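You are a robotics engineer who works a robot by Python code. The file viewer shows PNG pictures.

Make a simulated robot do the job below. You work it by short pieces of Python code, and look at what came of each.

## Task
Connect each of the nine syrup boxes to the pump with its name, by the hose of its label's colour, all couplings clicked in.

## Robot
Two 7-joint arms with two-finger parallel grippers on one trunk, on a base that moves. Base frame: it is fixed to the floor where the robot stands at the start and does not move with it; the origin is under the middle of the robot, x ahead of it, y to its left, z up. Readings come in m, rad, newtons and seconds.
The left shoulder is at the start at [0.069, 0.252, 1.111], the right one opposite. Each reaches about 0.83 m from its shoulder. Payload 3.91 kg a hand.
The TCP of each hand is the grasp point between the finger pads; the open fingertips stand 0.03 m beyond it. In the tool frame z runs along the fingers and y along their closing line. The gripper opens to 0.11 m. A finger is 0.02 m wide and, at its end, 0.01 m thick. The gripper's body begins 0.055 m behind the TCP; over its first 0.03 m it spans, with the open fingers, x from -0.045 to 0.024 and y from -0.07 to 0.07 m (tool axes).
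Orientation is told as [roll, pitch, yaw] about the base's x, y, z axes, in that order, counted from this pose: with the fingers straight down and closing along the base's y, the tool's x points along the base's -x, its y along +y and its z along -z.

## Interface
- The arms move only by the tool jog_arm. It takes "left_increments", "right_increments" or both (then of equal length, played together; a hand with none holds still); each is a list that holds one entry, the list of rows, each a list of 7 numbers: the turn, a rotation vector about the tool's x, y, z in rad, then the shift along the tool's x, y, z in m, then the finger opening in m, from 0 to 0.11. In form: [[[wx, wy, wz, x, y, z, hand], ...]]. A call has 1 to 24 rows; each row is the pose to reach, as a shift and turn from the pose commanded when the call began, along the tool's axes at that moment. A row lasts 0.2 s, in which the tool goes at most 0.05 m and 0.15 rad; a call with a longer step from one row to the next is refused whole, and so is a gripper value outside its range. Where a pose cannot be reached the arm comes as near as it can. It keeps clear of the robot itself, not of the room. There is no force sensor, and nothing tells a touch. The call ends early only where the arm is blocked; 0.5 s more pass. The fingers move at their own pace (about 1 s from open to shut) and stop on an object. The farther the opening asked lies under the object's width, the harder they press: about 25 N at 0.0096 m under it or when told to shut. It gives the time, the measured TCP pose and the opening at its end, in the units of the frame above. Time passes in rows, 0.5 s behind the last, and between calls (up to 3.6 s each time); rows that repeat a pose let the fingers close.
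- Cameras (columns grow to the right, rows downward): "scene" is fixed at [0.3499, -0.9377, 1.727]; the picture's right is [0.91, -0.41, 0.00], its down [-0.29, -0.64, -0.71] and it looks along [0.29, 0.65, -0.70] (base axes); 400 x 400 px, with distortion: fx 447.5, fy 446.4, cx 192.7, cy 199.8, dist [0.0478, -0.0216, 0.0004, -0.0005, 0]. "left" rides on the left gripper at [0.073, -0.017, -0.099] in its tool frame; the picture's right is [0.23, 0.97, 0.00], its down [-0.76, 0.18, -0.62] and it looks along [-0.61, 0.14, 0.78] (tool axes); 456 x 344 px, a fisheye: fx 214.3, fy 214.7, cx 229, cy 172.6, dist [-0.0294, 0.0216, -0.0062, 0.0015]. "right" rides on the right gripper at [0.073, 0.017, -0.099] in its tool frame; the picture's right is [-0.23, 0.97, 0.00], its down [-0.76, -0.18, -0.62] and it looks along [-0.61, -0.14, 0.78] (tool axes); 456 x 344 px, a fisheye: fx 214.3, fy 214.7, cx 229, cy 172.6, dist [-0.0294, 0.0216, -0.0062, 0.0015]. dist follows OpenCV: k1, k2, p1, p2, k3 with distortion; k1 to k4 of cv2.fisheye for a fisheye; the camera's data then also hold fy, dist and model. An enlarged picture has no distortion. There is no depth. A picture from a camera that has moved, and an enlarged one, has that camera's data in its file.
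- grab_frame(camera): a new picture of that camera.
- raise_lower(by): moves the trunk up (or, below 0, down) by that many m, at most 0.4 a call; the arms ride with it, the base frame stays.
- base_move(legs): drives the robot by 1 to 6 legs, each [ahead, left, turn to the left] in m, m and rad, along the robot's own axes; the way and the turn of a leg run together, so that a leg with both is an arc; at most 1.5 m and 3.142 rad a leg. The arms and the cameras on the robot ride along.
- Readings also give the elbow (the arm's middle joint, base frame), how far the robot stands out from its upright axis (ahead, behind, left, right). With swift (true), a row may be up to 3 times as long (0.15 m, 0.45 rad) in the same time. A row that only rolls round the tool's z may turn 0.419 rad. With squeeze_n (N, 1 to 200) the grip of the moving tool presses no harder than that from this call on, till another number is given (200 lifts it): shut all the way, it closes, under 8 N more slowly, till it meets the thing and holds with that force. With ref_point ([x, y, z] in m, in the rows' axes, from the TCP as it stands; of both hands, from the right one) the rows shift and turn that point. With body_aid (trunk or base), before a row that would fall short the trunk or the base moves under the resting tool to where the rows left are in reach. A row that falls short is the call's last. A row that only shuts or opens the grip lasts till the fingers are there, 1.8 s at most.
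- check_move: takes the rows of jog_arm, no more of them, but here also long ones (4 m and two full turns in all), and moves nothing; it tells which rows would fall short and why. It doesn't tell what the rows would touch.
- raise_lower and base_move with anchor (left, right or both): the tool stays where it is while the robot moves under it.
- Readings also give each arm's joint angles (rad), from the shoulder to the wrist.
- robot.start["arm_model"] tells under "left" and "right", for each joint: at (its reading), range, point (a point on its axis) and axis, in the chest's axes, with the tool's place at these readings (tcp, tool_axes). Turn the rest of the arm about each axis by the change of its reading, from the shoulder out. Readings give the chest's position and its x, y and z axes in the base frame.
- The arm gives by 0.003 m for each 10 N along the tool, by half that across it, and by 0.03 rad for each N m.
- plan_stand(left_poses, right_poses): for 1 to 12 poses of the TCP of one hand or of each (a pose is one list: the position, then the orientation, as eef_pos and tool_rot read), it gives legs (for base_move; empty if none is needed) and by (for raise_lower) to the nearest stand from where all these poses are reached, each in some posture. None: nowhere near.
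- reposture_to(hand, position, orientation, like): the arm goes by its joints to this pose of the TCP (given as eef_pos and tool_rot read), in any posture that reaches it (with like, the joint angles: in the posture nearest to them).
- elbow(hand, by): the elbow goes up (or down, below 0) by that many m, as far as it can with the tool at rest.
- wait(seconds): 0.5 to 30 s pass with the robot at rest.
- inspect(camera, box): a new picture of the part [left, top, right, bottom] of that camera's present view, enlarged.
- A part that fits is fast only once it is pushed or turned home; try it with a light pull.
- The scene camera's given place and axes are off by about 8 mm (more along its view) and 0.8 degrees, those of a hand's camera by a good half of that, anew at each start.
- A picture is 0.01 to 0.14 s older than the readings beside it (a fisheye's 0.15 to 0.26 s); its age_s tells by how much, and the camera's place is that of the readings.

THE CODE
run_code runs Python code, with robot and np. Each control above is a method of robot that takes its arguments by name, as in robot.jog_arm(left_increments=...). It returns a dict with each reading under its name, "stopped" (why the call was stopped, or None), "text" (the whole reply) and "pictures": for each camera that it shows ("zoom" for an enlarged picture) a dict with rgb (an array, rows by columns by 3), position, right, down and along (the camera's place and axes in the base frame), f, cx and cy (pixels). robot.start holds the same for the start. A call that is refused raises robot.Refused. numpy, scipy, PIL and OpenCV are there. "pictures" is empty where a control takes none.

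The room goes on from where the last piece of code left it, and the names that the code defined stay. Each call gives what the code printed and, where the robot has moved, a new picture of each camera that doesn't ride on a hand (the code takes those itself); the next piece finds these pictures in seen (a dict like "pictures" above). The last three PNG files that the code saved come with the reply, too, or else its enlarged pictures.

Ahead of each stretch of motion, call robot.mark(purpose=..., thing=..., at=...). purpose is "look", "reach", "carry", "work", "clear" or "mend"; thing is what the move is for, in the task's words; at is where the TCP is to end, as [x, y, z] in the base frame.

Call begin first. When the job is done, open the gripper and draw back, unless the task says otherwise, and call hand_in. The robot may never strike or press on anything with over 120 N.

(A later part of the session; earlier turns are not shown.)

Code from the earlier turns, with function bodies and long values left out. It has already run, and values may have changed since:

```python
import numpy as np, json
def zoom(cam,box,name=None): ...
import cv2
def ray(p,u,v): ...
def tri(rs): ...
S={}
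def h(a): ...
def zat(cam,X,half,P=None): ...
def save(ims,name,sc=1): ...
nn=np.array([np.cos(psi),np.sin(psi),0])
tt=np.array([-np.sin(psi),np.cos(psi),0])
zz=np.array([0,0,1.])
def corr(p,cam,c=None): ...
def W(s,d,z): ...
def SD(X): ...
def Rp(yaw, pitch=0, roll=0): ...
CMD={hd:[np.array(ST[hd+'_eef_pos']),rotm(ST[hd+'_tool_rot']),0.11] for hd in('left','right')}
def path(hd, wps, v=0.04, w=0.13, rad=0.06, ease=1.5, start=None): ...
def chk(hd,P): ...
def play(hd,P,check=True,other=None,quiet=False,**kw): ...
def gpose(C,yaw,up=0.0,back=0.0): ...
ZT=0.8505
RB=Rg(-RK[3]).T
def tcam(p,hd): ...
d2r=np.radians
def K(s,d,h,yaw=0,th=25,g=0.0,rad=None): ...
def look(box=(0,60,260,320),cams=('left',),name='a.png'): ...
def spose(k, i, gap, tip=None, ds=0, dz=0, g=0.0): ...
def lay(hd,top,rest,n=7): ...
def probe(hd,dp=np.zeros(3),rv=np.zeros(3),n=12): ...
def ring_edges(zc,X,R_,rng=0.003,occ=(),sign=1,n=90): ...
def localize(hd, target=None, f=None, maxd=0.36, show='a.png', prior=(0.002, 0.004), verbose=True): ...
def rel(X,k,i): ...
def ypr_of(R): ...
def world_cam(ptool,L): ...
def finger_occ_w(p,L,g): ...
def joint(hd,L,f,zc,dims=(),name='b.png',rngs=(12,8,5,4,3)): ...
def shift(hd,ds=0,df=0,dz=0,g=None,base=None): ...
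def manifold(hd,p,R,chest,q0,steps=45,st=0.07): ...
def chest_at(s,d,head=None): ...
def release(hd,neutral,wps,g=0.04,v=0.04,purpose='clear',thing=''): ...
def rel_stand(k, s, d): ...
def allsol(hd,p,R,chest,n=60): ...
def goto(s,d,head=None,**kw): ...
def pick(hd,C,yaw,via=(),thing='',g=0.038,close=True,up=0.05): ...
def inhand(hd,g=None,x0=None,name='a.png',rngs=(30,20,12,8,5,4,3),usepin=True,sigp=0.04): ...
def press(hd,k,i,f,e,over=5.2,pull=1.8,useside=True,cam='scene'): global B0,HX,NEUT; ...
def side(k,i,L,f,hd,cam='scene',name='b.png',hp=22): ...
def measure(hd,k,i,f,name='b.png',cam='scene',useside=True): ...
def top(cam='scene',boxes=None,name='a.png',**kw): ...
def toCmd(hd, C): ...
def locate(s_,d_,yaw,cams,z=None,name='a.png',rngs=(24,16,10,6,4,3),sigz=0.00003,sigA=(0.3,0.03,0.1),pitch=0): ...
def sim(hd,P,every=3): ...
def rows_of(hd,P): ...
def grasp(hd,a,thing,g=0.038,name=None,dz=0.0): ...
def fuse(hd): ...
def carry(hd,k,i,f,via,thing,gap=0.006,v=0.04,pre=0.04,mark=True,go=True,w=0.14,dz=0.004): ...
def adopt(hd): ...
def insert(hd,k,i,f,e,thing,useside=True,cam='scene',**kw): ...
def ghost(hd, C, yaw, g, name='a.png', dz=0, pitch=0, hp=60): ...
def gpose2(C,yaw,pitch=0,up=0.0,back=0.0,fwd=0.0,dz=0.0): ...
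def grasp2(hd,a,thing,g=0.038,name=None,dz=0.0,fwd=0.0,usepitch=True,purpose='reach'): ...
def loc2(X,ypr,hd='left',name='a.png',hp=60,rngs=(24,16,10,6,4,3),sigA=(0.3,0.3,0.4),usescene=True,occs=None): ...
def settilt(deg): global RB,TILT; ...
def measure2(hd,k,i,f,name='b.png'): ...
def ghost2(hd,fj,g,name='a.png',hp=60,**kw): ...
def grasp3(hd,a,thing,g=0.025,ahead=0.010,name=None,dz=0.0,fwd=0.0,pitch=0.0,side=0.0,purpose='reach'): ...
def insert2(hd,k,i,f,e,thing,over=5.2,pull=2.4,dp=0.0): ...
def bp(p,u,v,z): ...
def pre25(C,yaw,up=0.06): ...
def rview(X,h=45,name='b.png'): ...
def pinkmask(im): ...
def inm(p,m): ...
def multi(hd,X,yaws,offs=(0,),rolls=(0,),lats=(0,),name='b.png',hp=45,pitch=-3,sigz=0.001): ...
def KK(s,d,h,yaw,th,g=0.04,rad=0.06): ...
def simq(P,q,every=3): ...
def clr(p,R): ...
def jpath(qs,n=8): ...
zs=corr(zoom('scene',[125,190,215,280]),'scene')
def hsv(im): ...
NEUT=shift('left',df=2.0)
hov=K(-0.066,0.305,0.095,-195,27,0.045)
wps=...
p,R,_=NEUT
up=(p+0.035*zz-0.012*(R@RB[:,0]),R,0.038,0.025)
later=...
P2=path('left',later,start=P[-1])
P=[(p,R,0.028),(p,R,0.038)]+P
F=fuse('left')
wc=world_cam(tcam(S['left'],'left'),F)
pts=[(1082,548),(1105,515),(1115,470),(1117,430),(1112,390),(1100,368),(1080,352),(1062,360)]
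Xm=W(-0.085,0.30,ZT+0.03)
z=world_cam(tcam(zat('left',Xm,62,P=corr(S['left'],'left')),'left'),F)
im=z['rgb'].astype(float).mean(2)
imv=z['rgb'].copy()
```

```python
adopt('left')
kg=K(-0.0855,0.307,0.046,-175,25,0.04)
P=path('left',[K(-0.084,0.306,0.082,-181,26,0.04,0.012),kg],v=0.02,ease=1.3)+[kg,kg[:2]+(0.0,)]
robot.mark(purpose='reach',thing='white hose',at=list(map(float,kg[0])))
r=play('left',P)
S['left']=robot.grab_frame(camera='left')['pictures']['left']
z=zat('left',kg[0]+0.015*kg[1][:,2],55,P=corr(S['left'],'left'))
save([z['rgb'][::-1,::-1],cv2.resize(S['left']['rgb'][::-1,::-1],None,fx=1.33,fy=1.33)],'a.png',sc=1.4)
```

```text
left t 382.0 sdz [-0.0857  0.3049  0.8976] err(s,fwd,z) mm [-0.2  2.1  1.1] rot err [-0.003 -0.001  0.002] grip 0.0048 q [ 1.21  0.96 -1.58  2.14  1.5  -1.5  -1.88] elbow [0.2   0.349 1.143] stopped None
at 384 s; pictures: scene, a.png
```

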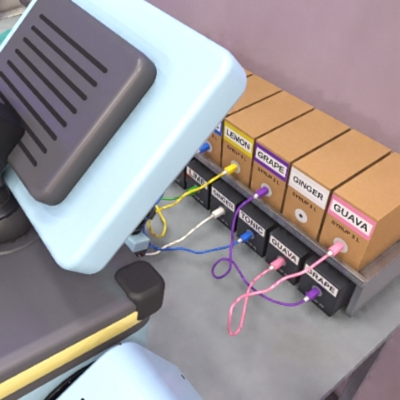

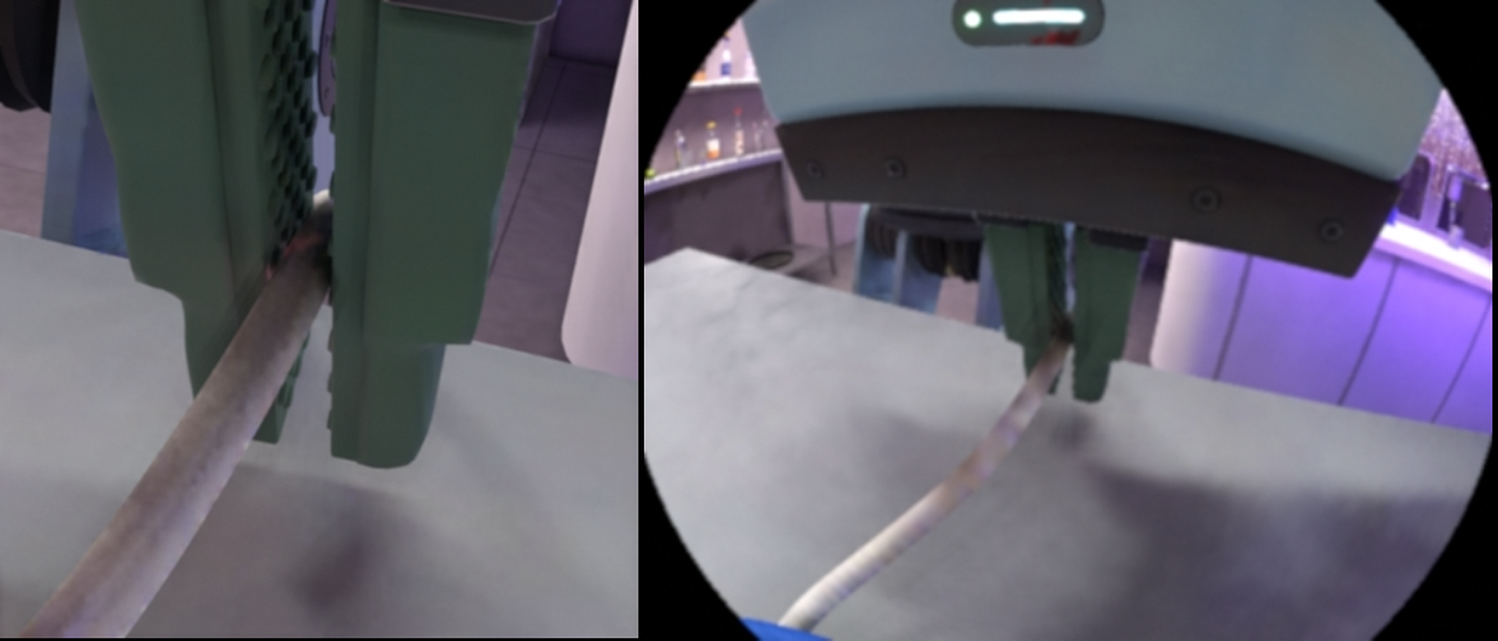

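```python
P=path('left',[K(-0.09,0.28,0.15,-172,27,0.0,0.05),K(-0.125,0.225,0.228,-152,24,0.0,0.04),K(-0.165,0.195,0.255,-125,20,0.0)],v=0.025,w=0.11,ease=2)
robot.mark(purpose='mend',thing='white hose: haul its free coupling back onto the bench',at=list(map(float,W(-0.12,0.26,ZT+0.035))))
r=play('left',P)
z1=rview(W(-0.25,0.25,ZT+0.08),55)
S['left']=robot.grab_frame(camera='left')['pictures']['left']
save([cv2.resize(zoom('scene',[110,160,340,390])['rgb'],(700,700),interpolation=cv2.INTER_CUBIC),cv2.resize(z1['rgb'][::-1,::-1],(700,700),interpolation=cv2.INTER_CUBIC)],'a.png')
save([S['left']['rgb'][::-1,::-1]],'b.png',sc=1.6)
```

```text
left t 388.1 sdz [-0.1656  0.193   1.105 ] err(s,fwd,z) mm [-0.6  2.  -0.5] rot err [0.001 0.003 0.   ] grip 0.0048 q [ 1.62  0.81 -1.33  2.05  1.86 -1.54 -0.93] elbow [0.161 0.284 1.229] stopped None
at 388 s; pictures: scene, a.png, b.png
```

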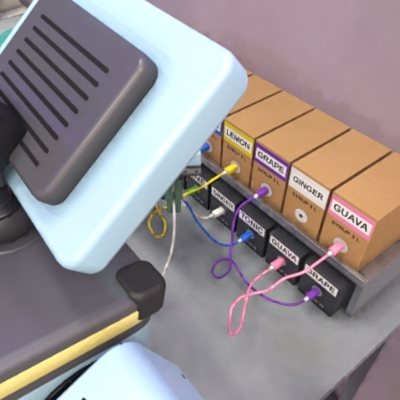

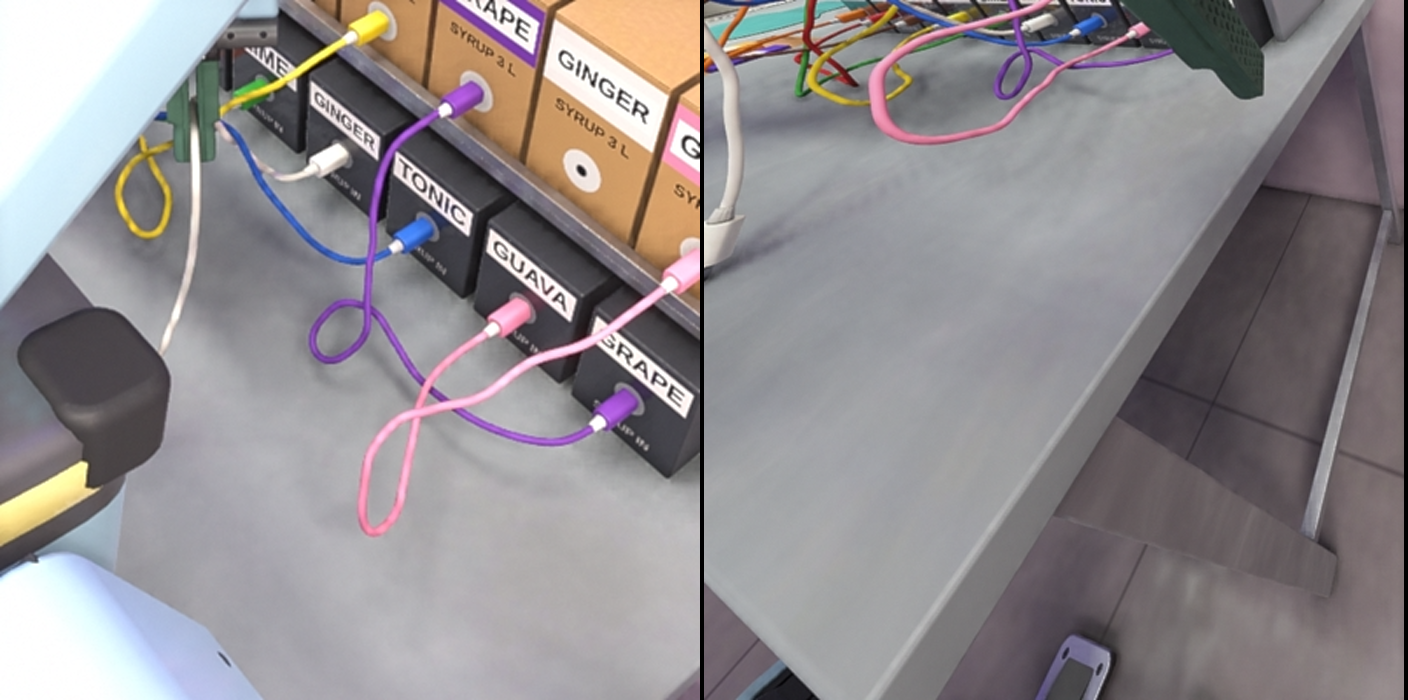

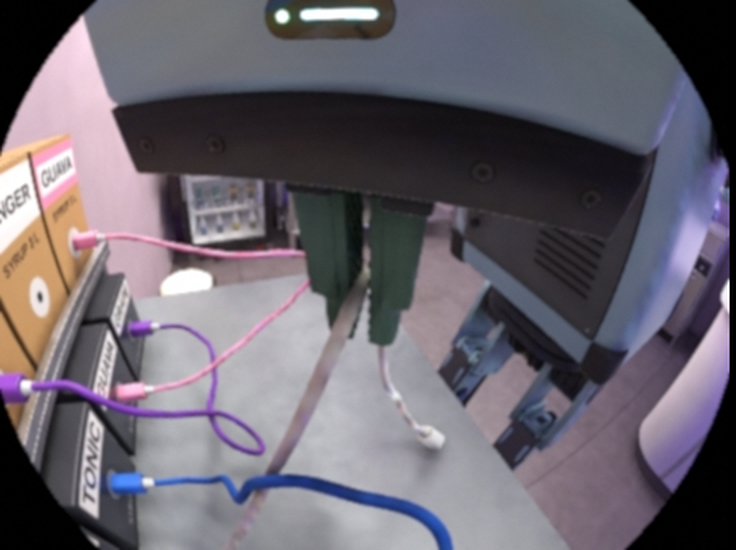

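```python
F=fuse('left');wc=world_cam(tcam(S['left'],'left'),F);zr=world_cam(tcam(z1,'right'),fuse('right'))
def fl(x,y,sc): return 455-(x+.5)/sc+.5,343-(y+.5)/sc+.5
n2=456/700
X,res=tri([ray(wc,*fl(420,430,1.6)),ray(zr,(700-(722-704))*n2,(700-213)*n2)]);print('neck',SD(X)-[0,0,ZT],res)
z=world_cam(tcam(zat('left',X,40,P=corr(S['left'],'left')),'left'),F)
save([z['rgb'][::-1,::-1]],'a.png',sc=1.5)
```

```text
ring-localized, shift [-0.6  0.1 -0.5]
no rings
neck [-0.2049  0.2877  0.0418] [np.float64(0.00022356545804306355), np.float64(0.00022356545804308385)]
at 388 s; pictures: a.png
```

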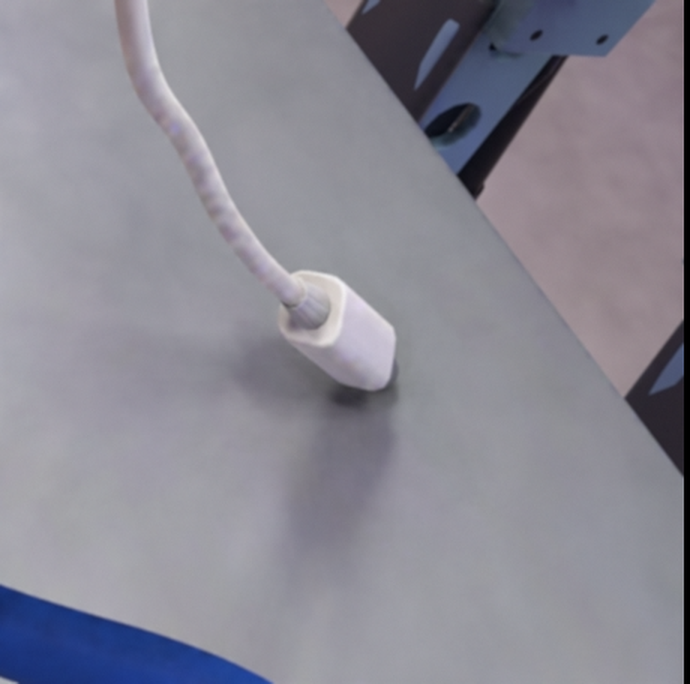

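```python
P=path('left',[K(-0.175,0.195,0.262,-112,42,0.0,0.01),K(-0.20,0.205,0.245,-88,54,0.0)],v=0.02,w=0.1,ease=2);sim('left',P,3)
r=play('left',P)
def views(X=W(-0.3,0.25,ZT+0.08)):
    global z1,zs
    z1=rview(X,55);zs=zoom('scene',[120,160,350,390])
    S['left']=robot.grab_frame(camera='left')['pictures']['left']
    save([cv2.resize(zs['rgb'],(700,700),interpolation=cv2.INTER_CUBIC),cv2.resize(z1['rgb'][::-1,::-1],(700,700),interpolation=cv2.INTER_CUBIC)],'a.png')
    save([S['left']['rgb'][::-1,::-1]],'b.png',sc=1.6)
views()
```

```text
0 [ 1.62  0.82 -1.32  2.06  1.87 -1.53 -0.92] 0.0 wrist [-0.11  0.16  1.28]
3 [ 1.52  0.9  -1.26  2.05  1.98 -1.37 -0.91] 0.0 wrist [-0.07  0.15  1.27]
6 [ 1.41  1.   -1.22  2.12  2.01 -1.12 -0.81] 0.0 wrist [-0.05  0.17  1.24]
9 [ 1.34  1.07 -1.25  2.25  1.86 -0.83 -0.58] 0.0 wrist [-0.05  0.21  1.21]
left t 390.7 sdz [-0.2     0.2026  1.0967] err(s,fwd,z) mm [-0.   2.4  1.2] rot err [-0.003  0.006  0.005] grip 0.0048 q [ 1.32  1.07 -1.24  2.25  1.84 -0.81 -0.56] elbow [0.218 0.366 1.186] stopped None
at 391 s; pictures: scene, a.png, b.png
```

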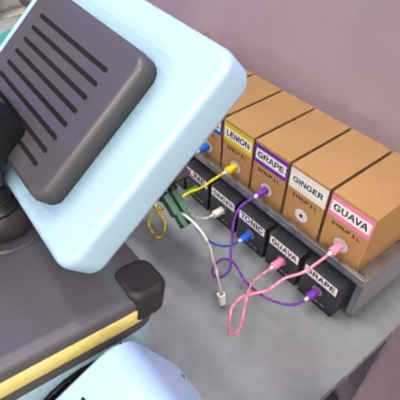

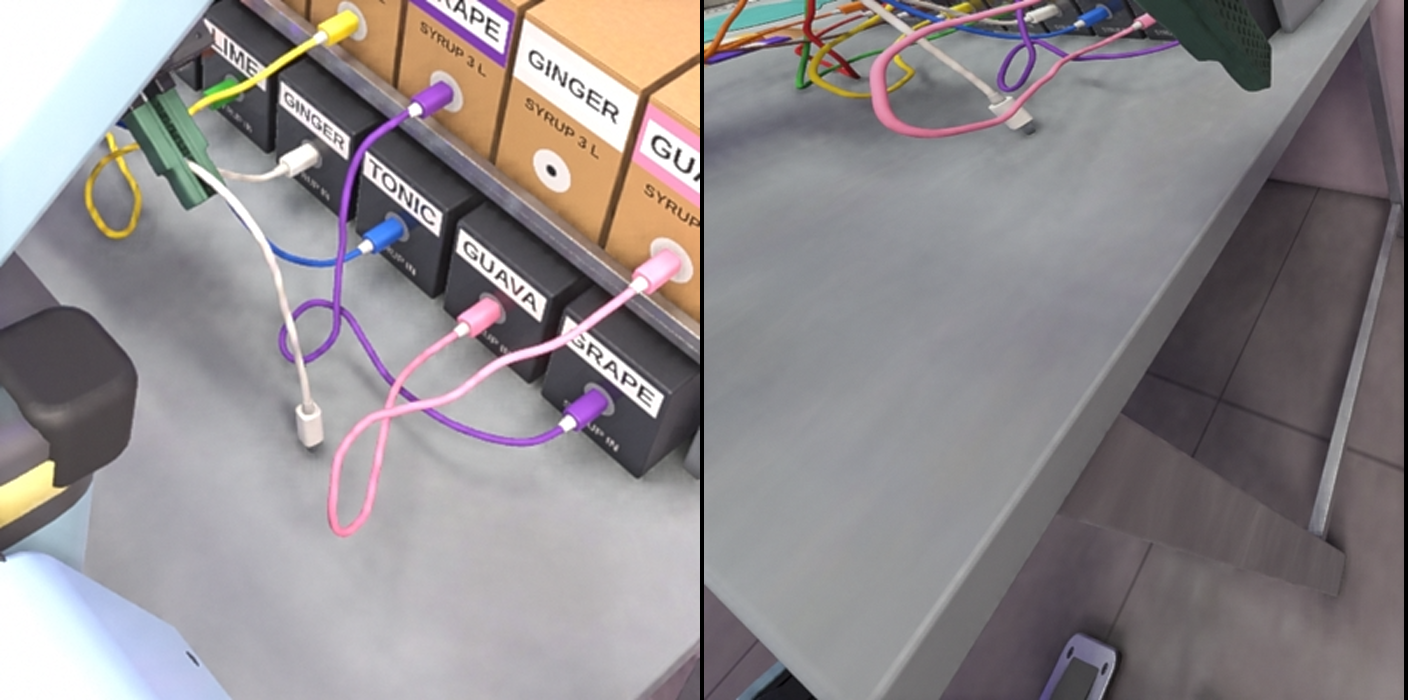

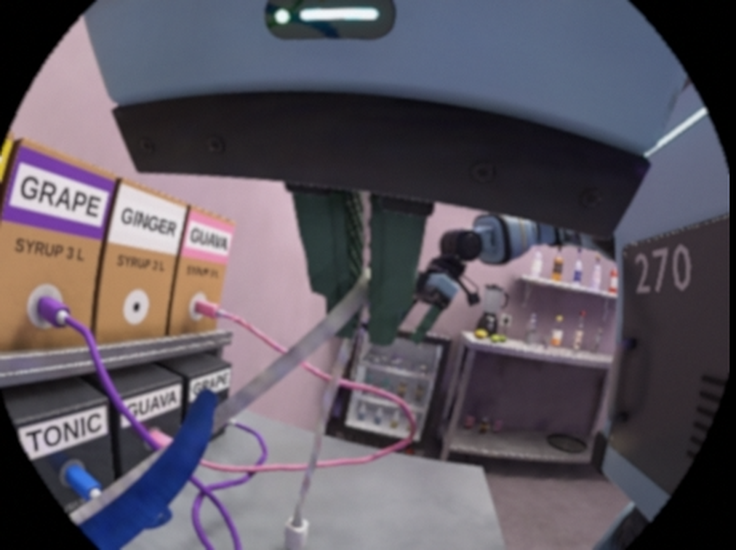

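```python
zr=world_cam(tcam(z1,'right'),fuse('right'));zc=corr(zs,'scene');n1=zc['rgb'].shape[0]/700
for nm,a_,b_ in(('tip',(311,449),(1033,133)),('neck',(308,408),(996,98))):
    X,res=tri([ray(zc,a_[0]*n1,a_[1]*n1),ray(zr,(700-(b_[0]-704))*n2,(700-b_[1])*n2)]);print(nm,SD(X)-[0,0,ZT],np.round(res,4))
```

```text
no rings
tip [-0.3024  0.1674 -0.0026] [0.0003 0.0003]
neck [-0.2988  0.1698  0.0492] [0.0008 0.0008]
at 391 s; pictures: none, as the robot has not moved
```

```python
ke=K(-0.112,0.254,0.0345,-86,25,0.0)
P=path('left',[K(-0.135,0.238,0.15,-88,34,0.0,0.06),ke],v=0.025,w=0.11,ease=2)+[ke,ke[:2]+(0.018,)]
robot.mark(purpose='carry',thing='white hose, laid on the bench',at=list(map(float,ke[0])))
r=play('left',P)
views()
```

```text
left t 394.1 sdz [-0.1133  0.2532  0.8862] err(s,fwd,z) mm [-1.3  0.8  1.2] rot err [0.001 0.004 0.004] grip 0.0183 q [ 1.12  1.12 -1.56  2.22  1.19 -0.9  -0.4 ] elbow [0.227 0.394 1.153] stopped None
at 394 s; pictures: scene, a.png, b.png
```

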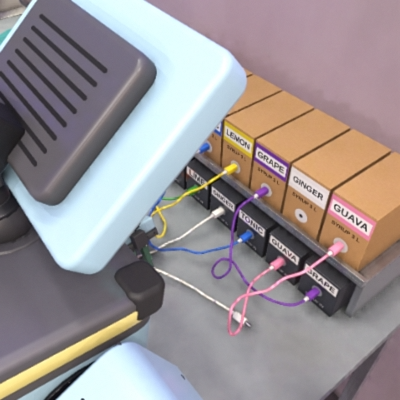

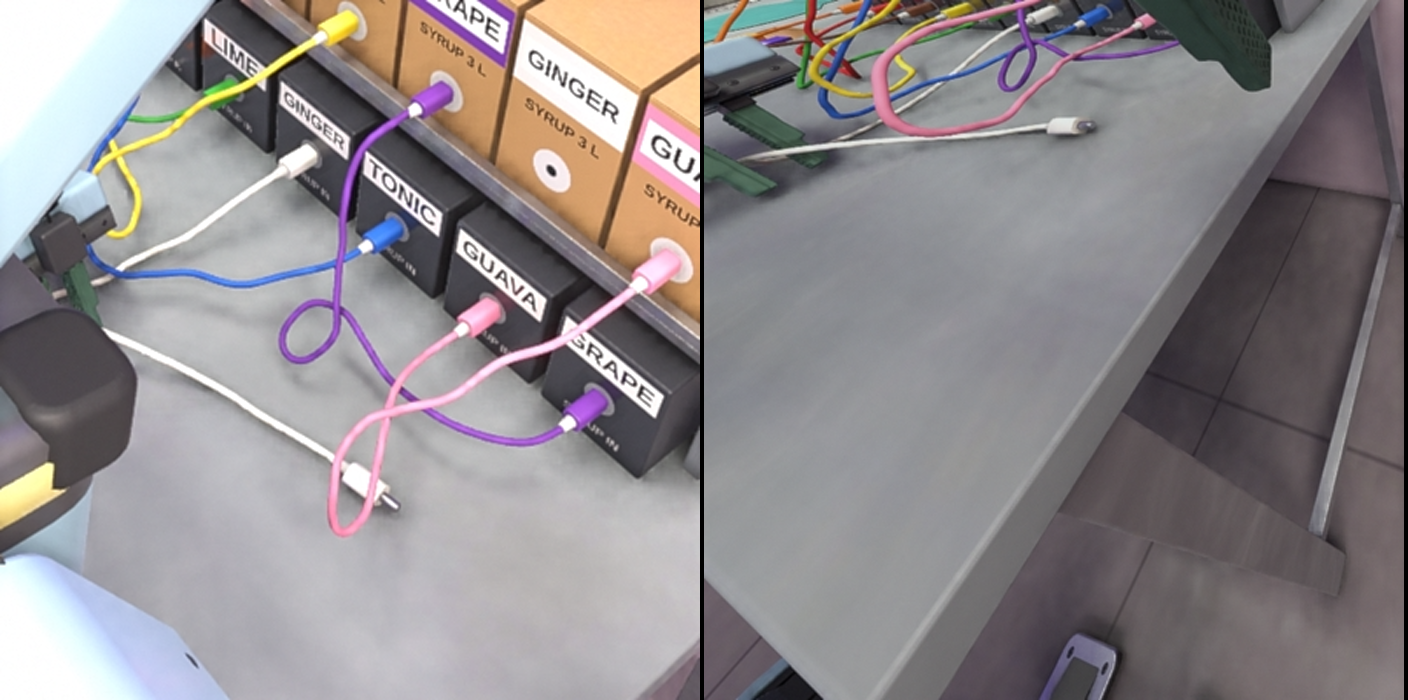

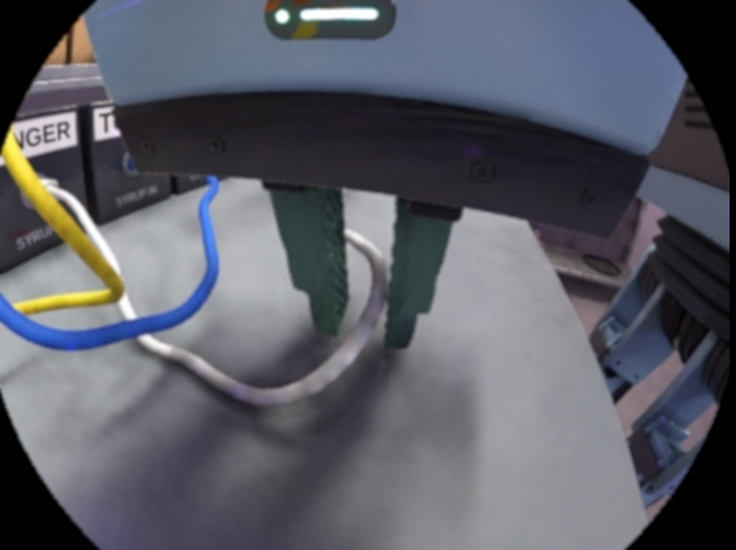

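```python
top(name='a.png')
S['scene']=robot.grab_frame(camera='scene')['pictures']['scene']
aw=locate(-0.368,0.176,-72,['scene'],name='b.png',sigA=(0.3,0.05,0.3))[0]
```

```text
scene plug [-0.3654  0.1768  0.8585] ypr [-67.4   0.2  -5.9] med 0.22 n 117
at 394 s; pictures: a.png, b.png
```

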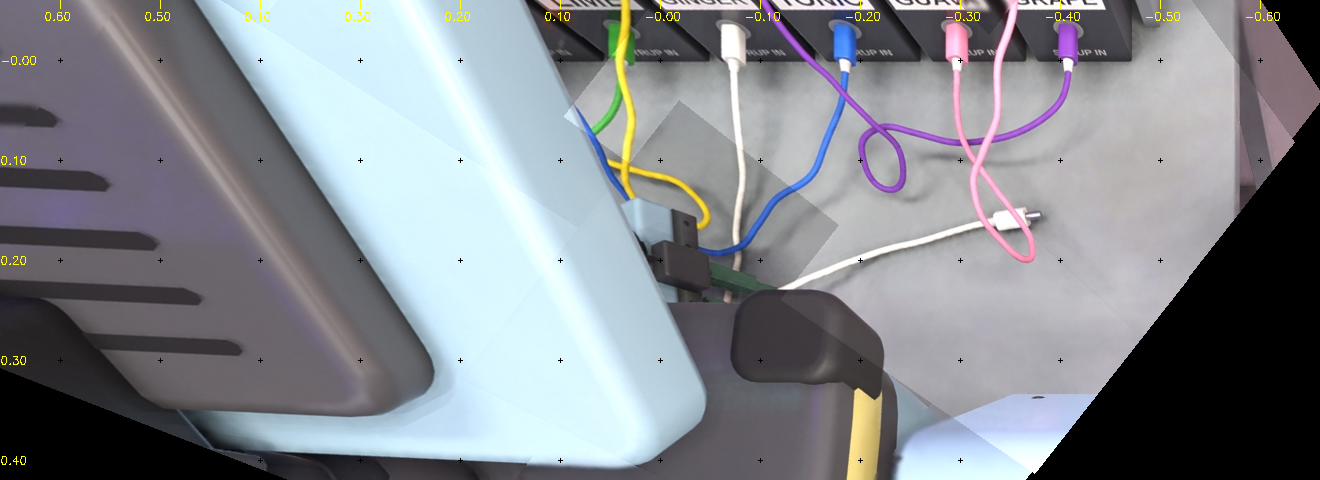

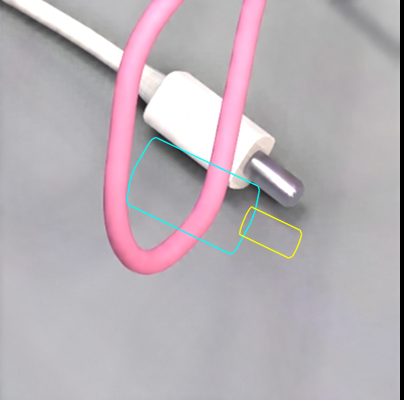

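```python
ke=K(-0.252,0.205,0.0338,-75,25,0.026)
P=path('left',[K(-0.185,0.232,0.034,-76,25,0.022,0.04),ke],v=0.022,ease=1.8)
robot.mark(purpose='reach',thing='free white coupling',at=list(map(float,gpose(W(-0.352,0.16,ZT+0.008),d2r(-78))[0])))
r=play('left',P)
views();top(name='c.png')
```

```text
left t 397.1 sdz [-0.2518  0.2047  0.8866] err(s,fwd,z) mm [0.2 0.3 2.3] rot err [0.004 0.    0.004] grip 0.0234 q [ 1.13  0.66 -1.51  2.05  0.95 -1.08  0.1 ] elbow [0.121 0.302 1.096] stopped None
at 397 s; pictures: scene, a.png, b.png, c.png
```

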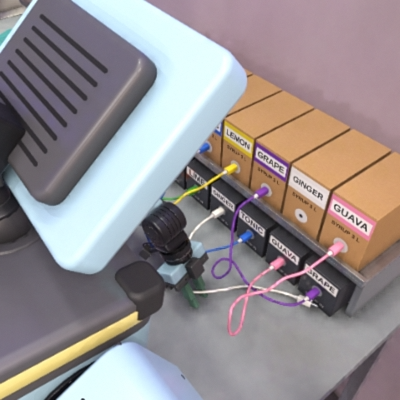

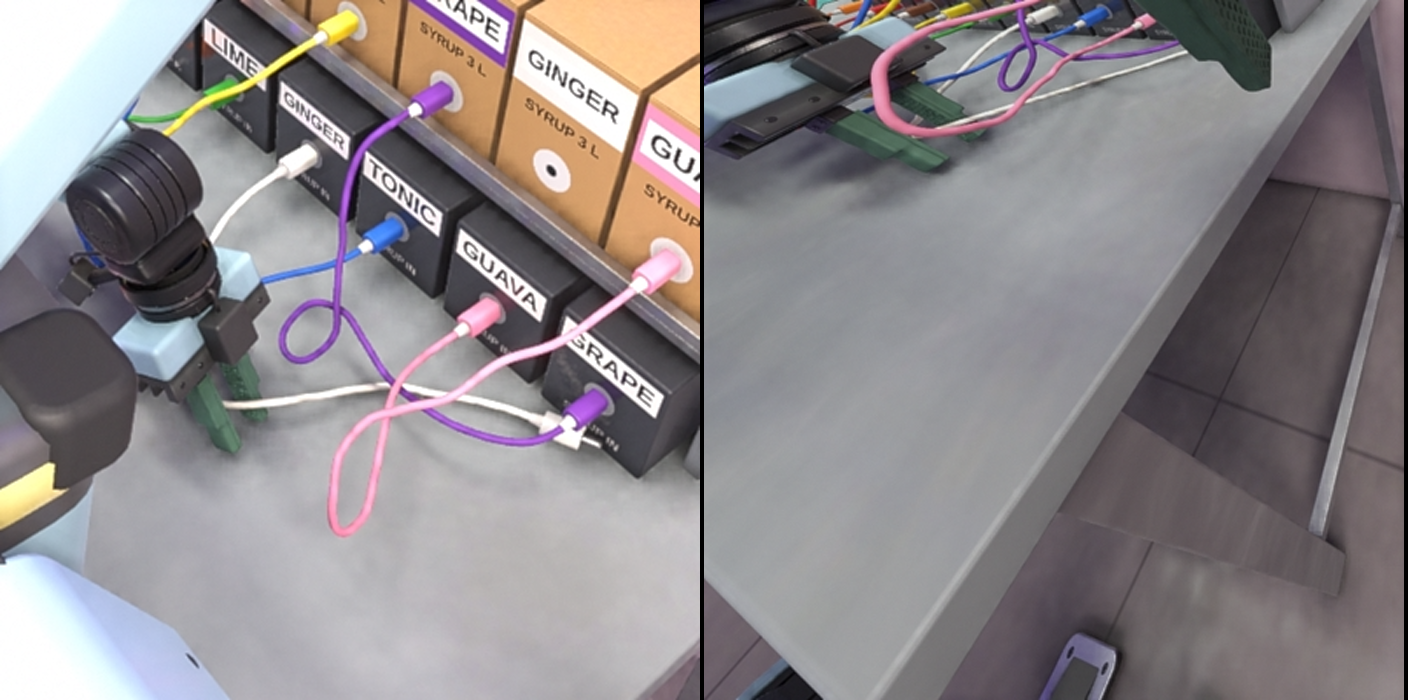

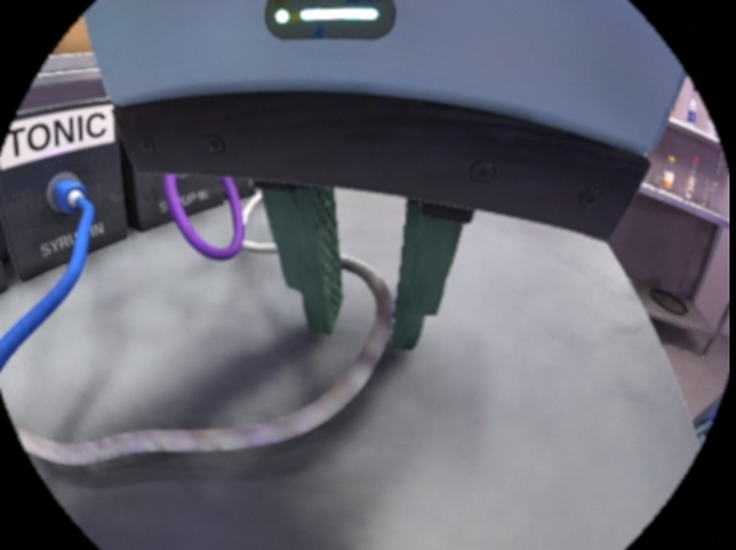

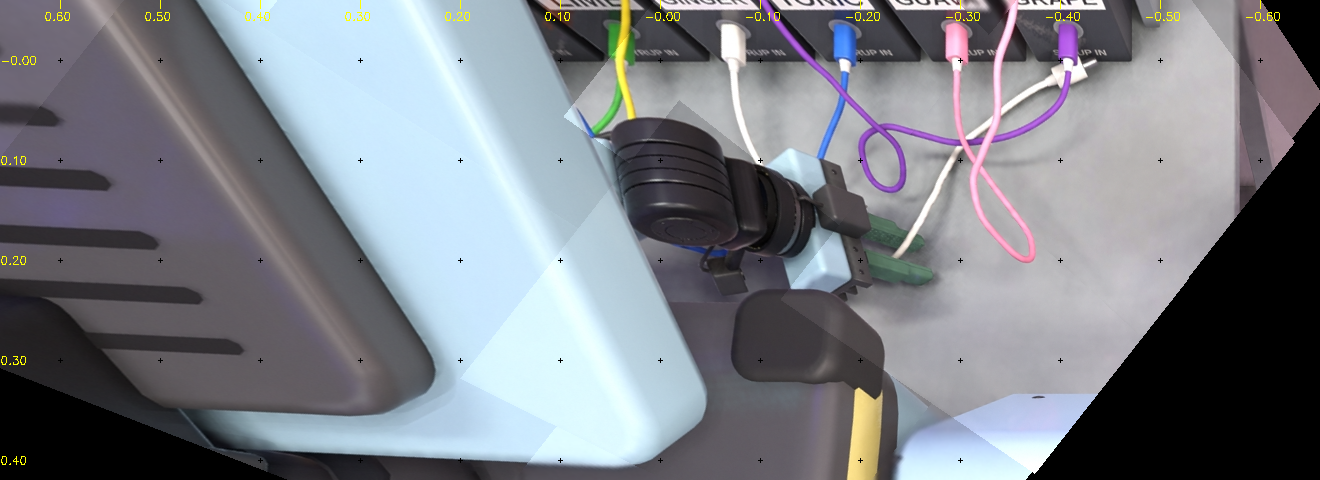

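```python
p0,Rq,_=CMD['left'];lf=Rp(d2r(-75))[:,1]
p1=p0-0.004*lf-0.001*zz
ke=K(-0.075,0.272,0.034,-92,25,0.0)
P=[(p1,Rq,0.024),(p1,Rq,0.0)]+path('left',[K(-0.20,0.25,0.037,-92,25,0.0,0.05),ke],v=0.022,w=0.1,ease=2,start=(p1,Rq,0.0))
robot.mark(purpose='mend',thing='white hose: draw its coupling back to free bench',at=list(map(float,ke[0])))
r=play('left',P)
views();top(name='c.png')
```

```text
left t 404.8 sdz [-0.0757  0.2717  0.8861] err(s,fwd,z) mm [-0.7  0.3  1.6] rot err [0.    0.    0.004] grip 0.0055 q [ 1.12  1.24 -1.59  2.23  1.3  -0.87 -0.65] elbow [0.243 0.422 1.172] stopped None
at 405 s; pictures: scene, a.png, b.png, c.png
```

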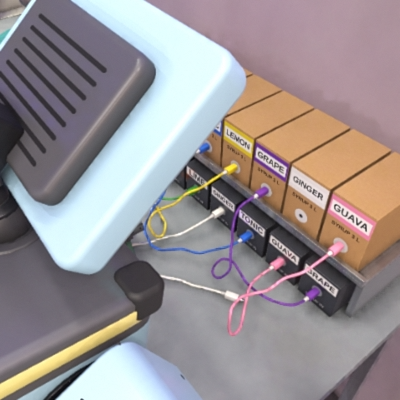

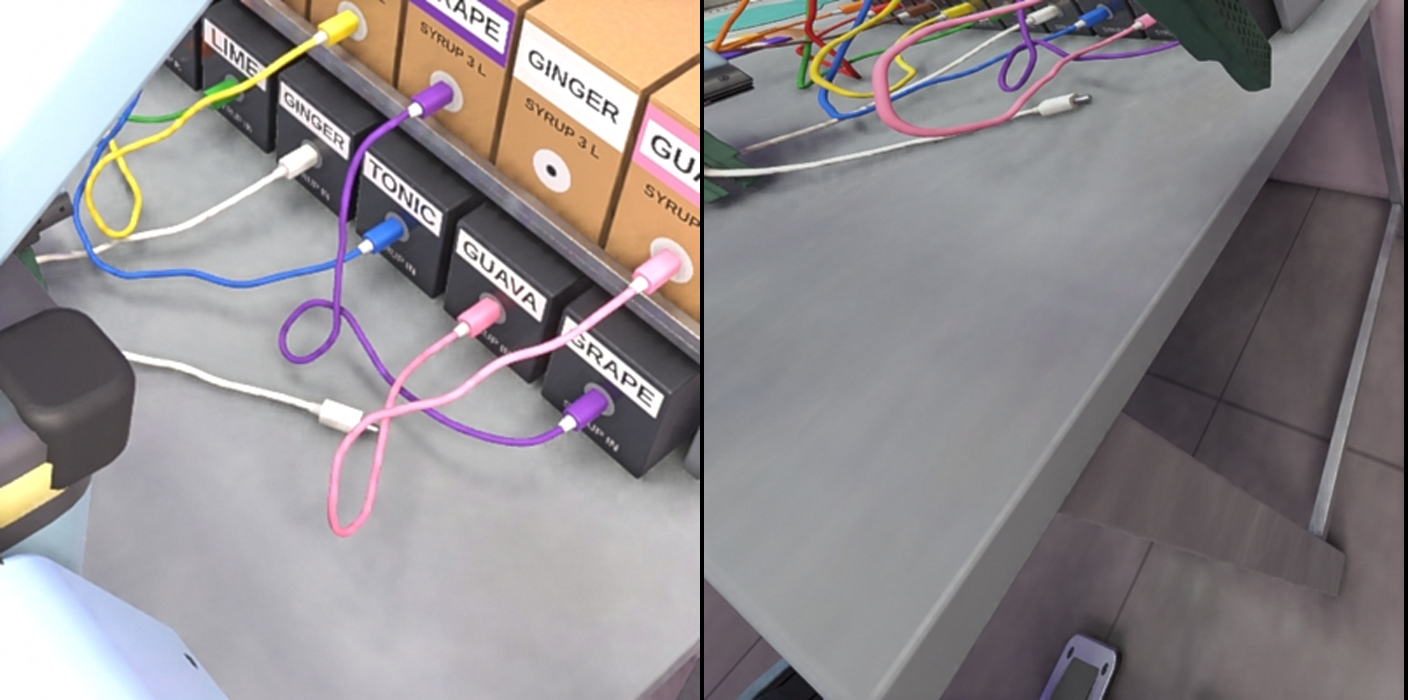

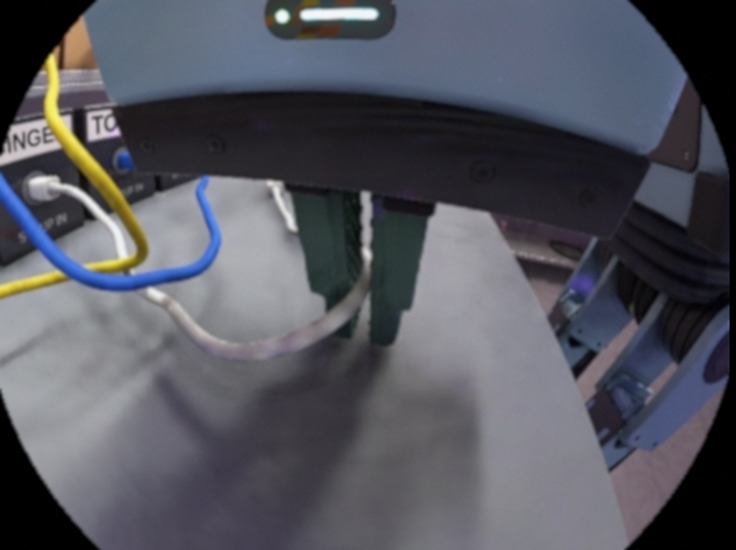

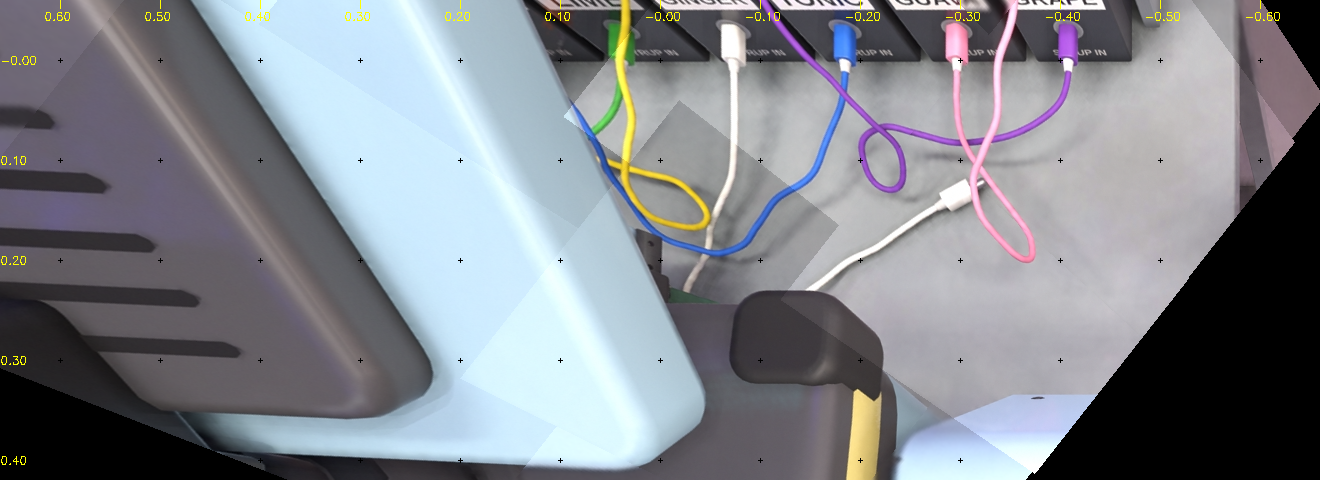

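```python
p0,Rq,_=CMD['left']
ke=K(-0.17,0.24,0.125,-80,25,0.04)
P=[(p0,Rq,0.03),(p0,Rq,0.06)]+path('left',[(p0+0.07*zz,Rq,0.06,0.03),ke],v=0.03,ease=1.5,start=(p0,Rq,0.06))
robot.mark(purpose='clear',thing='white hose',at=list(map(float,ke[0])))
r=play('left',P)
views();top(name='c.png')
```

```text
left t 408.2 sdz [-0.1707  0.2388  0.9755] err(s,fwd,z) mm [-0.7  1.2  0. ] rot err [-0.    -0.001  0.003] grip 0.0399 q [ 1.3   0.99 -1.47  2.35  1.23 -1.11 -0.04] elbow [0.203 0.348 1.165] stopped None
at 408 s; pictures: scene, a.png, b.png, c.png
```

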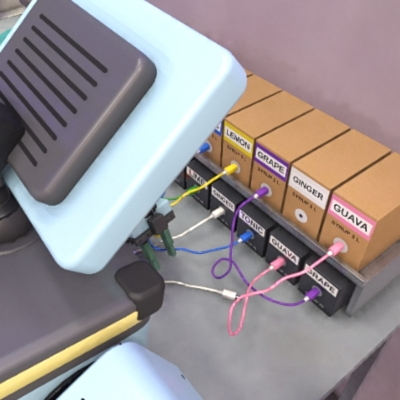

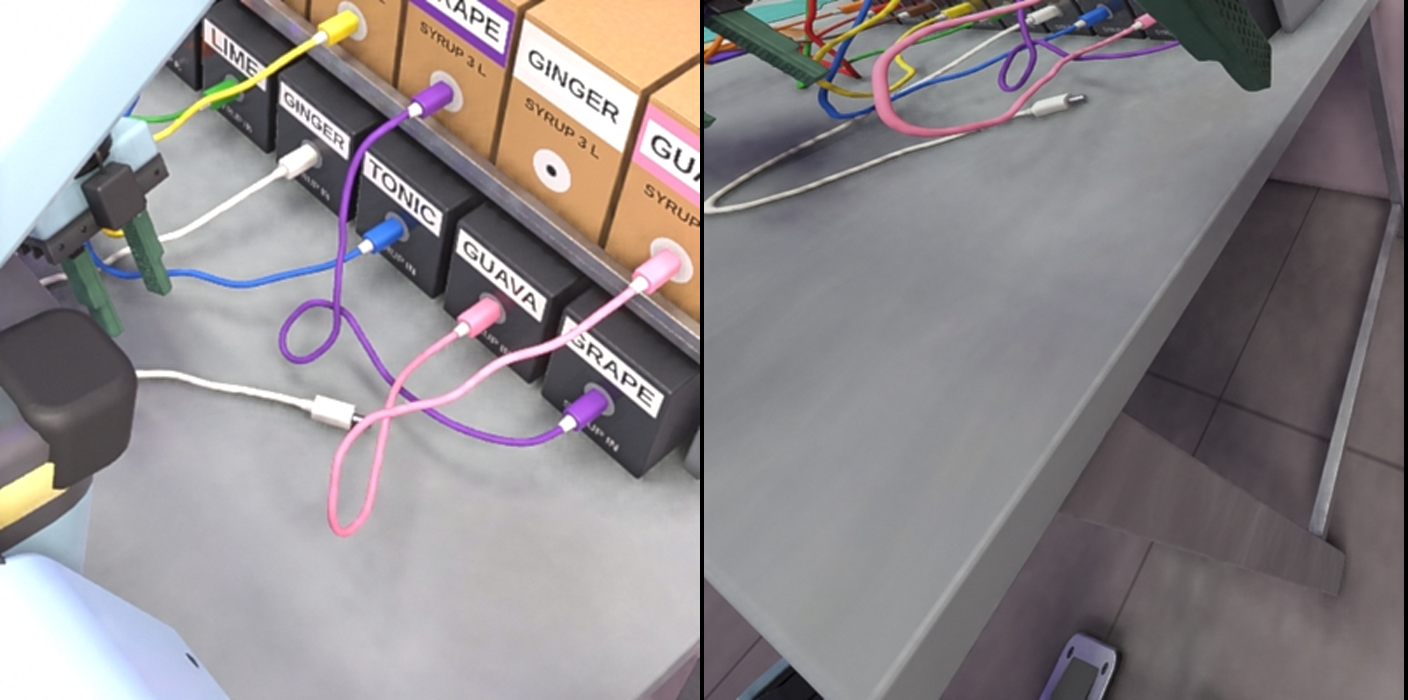

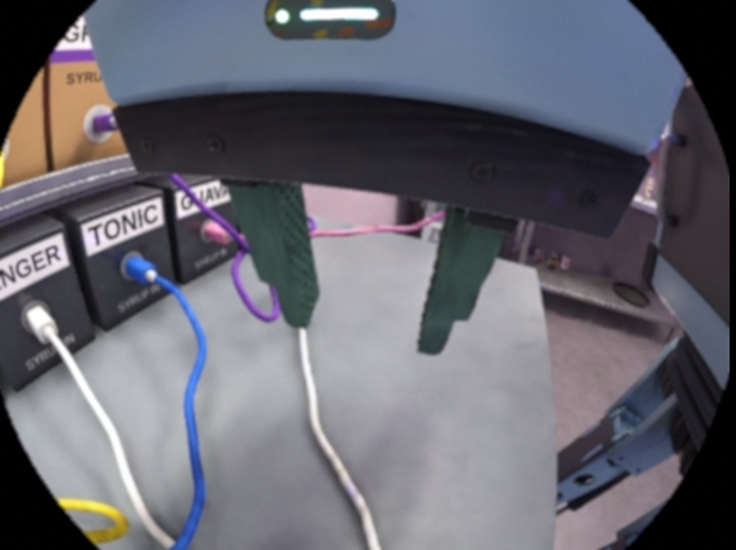

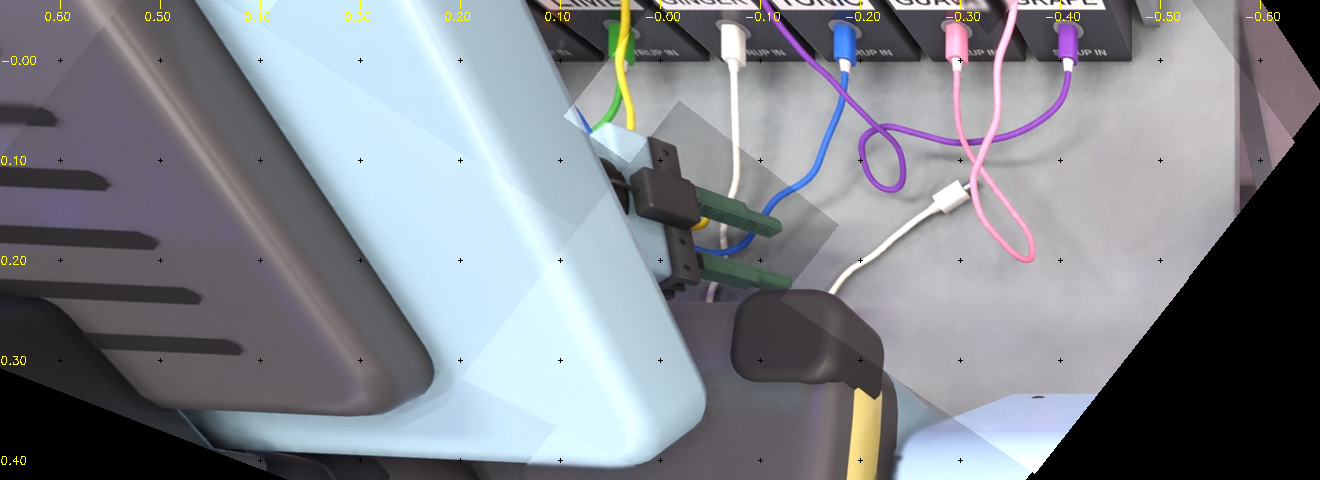

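```python
S['scene']=robot.grab_frame(camera='scene')['pictures']['scene']
aw=locate(-0.292,0.138,-58,['scene'],name='b.png',sigA=(0.3,0.05,0.3))[0]
zs=corr(zoom('scene',[195,225,275,305]),'scene');F=fuse('left')
zl=world_cam(tcam(zat('left',W(-0.25,0.12,ZT+0.06),45,P=corr(S['left'],'left')),'left'),F)
zr=world_cam(tcam(zat('right',W(-0.25,0.12,ZT+0.06),20,P=corr(S['right'],'right')),'right'),fuse('right'))
g_=np.mgrid[-0.33:-0.18:0.002,0.03:0.2:0.002,0.0:0.17:0.002].reshape(3,-1).T
X=W(0,0,ZT)+g_[:,:1]*tt-g_[:,1:2]*nn+g_[:,2:]*zz
fn=lambda h:(h[...,0]>128)&(h[...,0]<150)&(h[...,1]>110)
sel=g_[inm(zs,fn(hsv(zs['rgb'])))&inm(zr,fn(hsv(zr['rgb'])))]
Rw=Rp(aw['ypr'][0]);rel_=((W(0,0,ZT)+sel[:,:1]*tt-sel[:,1:2]*nn+sel[:,2:]*zz)-aw['C'])@Rw
key=np.round(sel/0.02).astype(int)
for kk in np.unique(key,axis=0):
    m=(key==kk).all(1)
    if m.sum()>25: print(sel[m].mean(0).round(3),'plug frame',(rel_[m].mean(0)*1e3).round(0),m.sum())
save([zs['rgb'],zl['rgb'][::-1,::-1],zr['rgb'][::-1,::-1]],'a.png',sc=1.15)
```

```text
scene plug [-0.2932  0.1385  0.8585] ypr [-56.9  -0.7   3. ] med 0.14 n 112
ring-localized, shift [ 0.6 -0.1 -0.8]
no rings
[-0.316  0.105  0.048] plug frame [37. 16. 40.] 29
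[-0.318  0.115  0.064] plug frame [34.  7. 56.] 122
[-0.32   0.122  0.08 ] plug frame [32. -1. 72.] 264
[-0.317  0.129  0.096] plug frame [25. -5. 88.] 72
[-0.326  0.133  0.1  ] plug frame [ 30. -13.  92.] 58
[-0.297  0.1    0.044] plug frame [25. 30. 36.] 54
[-0.296  0.106  0.058] plug frame [20. 25. 50.] 125
[-0.302  0.111  0.064] plug frame [22. 18. 56.] 82
[-0.299  0.117  0.08 ] plug frame [17. 15. 72.] 222
[-0.301  0.123  0.095] plug frame [15.  9. 87.] 72
[-0.276  0.089  0.032] plug frame [13. 51. 24.] 27
[-0.278  0.096  0.045] plug frame [11. 43. 37.] 130
[-0.279  0.103  0.06 ] plug frame [ 8. 38. 52.] 225
[-0.277  0.107  0.072] plug frame [ 4. 35. 64.] 62
[-0.279  0.116  0.08 ] plug frame [-0. 27. 72.] 214
[-0.273  0.142  0.062] plug frame [-18.   8.  54.] 70
[-0.277  0.135  0.072] plug frame [-11.  12.  64.] 32
[-0.26   0.082  0.025] plug frame [ 3. 66. 17.] 43
[-0.258  0.088  0.04 ] plug frame [-2. 62. 32.] 118
[-0.262  0.093  0.046] plug frame [-1. 55. 38.] 85
[-0.26  0.1   0.06] plug frame [-7. 50. 52.] 232
[-0.258  0.106  0.075] plug frame [-11.  47.  67.] 128
[-0.262  0.124  0.043] plug frame [-18.  29.  35.] 109
[-0.263  0.113  0.059] plug frame [-11.  37.  51.] 107
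[-0.264  0.113  0.075] plug frame [-10.  37.  67.] 71
[-0.258  0.141  0.039] plug frame [-31.  17.  31.] 127
[-0.24   0.075  0.02 ] plug frame [-10.  82.  12.] 78
[-0.24   0.084  0.04 ] plug frame [-15.  75.  32.] 238
[-0.237  0.088  0.055] plug frame [-20.  73.  47.] 52
[-0.236  0.088  0.098] plug frame [-20.  74.  90.] 58
[-0.232  0.082  0.115] plug frame [-20.  81. 107.] 46
[-0.235  0.098  0.048] plug frame [-27.  65.  40.] 29
[-0.243  0.1    0.061] plug frame [-21.  59.  53.] 198
[-0.246  0.099  0.082] plug frame [-18.  59.  74.] 118
[-0.243  0.095  0.096] plug frame [-18.  64.  88.] 58
[-0.234  0.115  0.059] plug frame [-37.  52.  51.] 86
[-0.239  0.138  0.025] plug frame [-46.  30.  17.] 100
[-0.239  0.14   0.034] plug frame [-46.  28.  26.] 128
[-0.215  0.067  0.019] plug frame [-26. 102.  11.] 29
[-0.215  0.067  0.125] plug frame [-27. 102. 117.] 26
[-0.222  0.073  0.024] plug frame [-24.  94.  16.] 74
[-0.225  0.077  0.036] plug frame [-24.  89.  28.] 85
[-0.222  0.074  0.12 ] plug frame [-24.  93. 112.] 191
[-0.214  0.105  0.025] plug frame [-48.  72.  17.] 51
[-0.221  0.1    0.037] plug frame [-39.  72.  29.] 94
[-0.217  0.12   0.017] plug frame [-54.  57.   9.] 123
[-0.226  0.126  0.044] plug frame [-49.  47.  36.] 54
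[-0.226  0.134  0.022] plug frame [-54.  40.  14.] 37
[-0.227  0.134  0.035] plug frame [-53.  40.  27.] 28
[-0.205  0.056  0.002] plug frame [-29. 117.  -6.] 35
at 408 s; pictures: b.png, a.png
```

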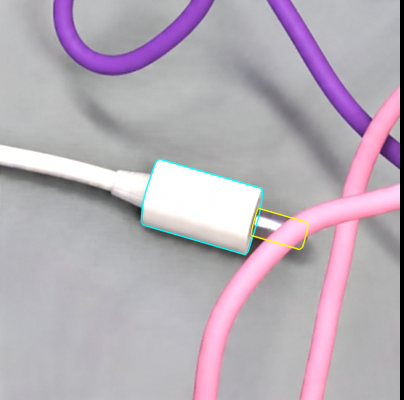

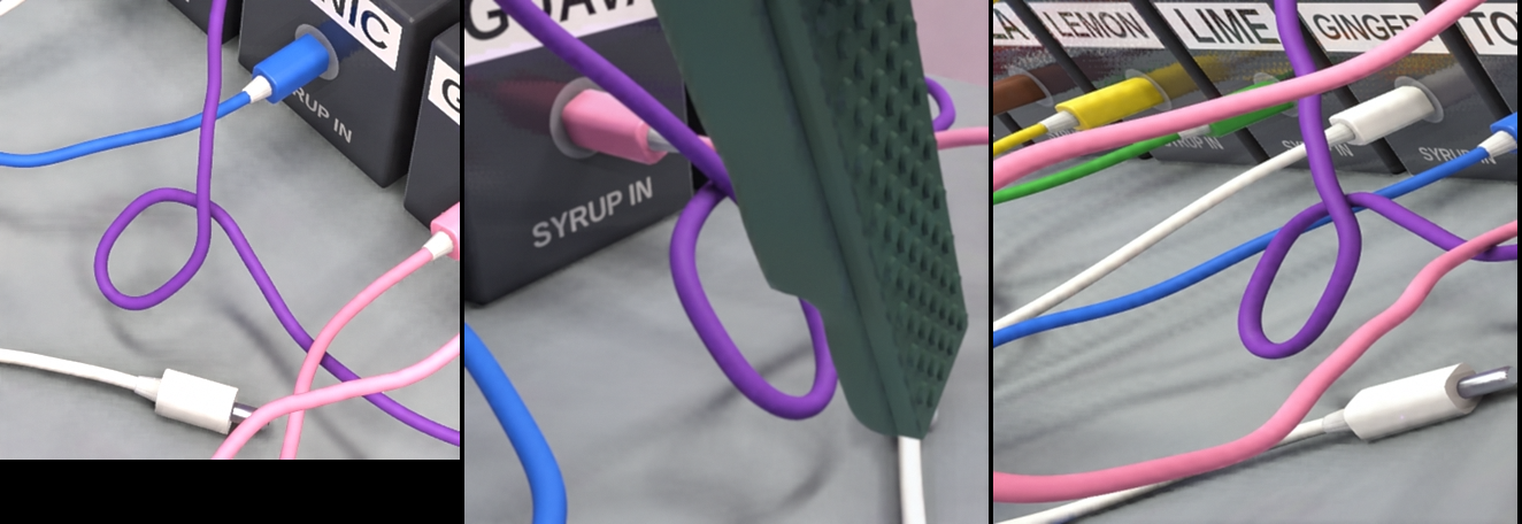

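```python
adopt('left');yw=aw['ypr'][0];Rw=Rp(yw)
pg,Rq=gpose(aw['C'],yw);pu=pg+0.028*zz-0.004*Rw[:,1]-0.002*Rw[:,0]
P=path('left',[(pg+0.05*zz-0.035*Rw[:,1]-0.02*Rw[:,0],Rq,0.03,0.025),(pu,Rq,0.028)],v=0.028,ease=1.8)
robot.mark(purpose='reach',thing='free white coupling',at=list(map(float,pg)))
r=play('left',P)
a=multi('left',aw['C'],[np.degrees(yw)],offs=(-0.002,0.002),rolls=(0,),lats=(-0.001,0.001),pitch=0,hp=50,sigz=0.0003)
ghost('left',a['C'],a['ypr'][0],0.028,name='a.png',hp=80)
```

```text
left t 410.3 sdz [-0.2816  0.1503  0.9105] err(s,fwd,z) mm [ 1.6 -0.5 -0.3] rot err [0.001 0.004 0.001] grip 0.028 q [ 1.21  0.53 -1.49  1.94  0.9  -1.16  0.45] elbow [0.083 0.273 1.101] stopped None
97.7 [-0.2936  0.1372  0.8585] [-57.2  -0.7   2.2] med 0.13
97.7 [-0.2936  0.1372  0.8585] [-57.2  -0.7   2.2] med 0.13
97.7 [-0.2936  0.1372  0.8585] [-57.2  -0.7   2.2] med 0.13
at 410 s; pictures: scene, b.png, a.png
```

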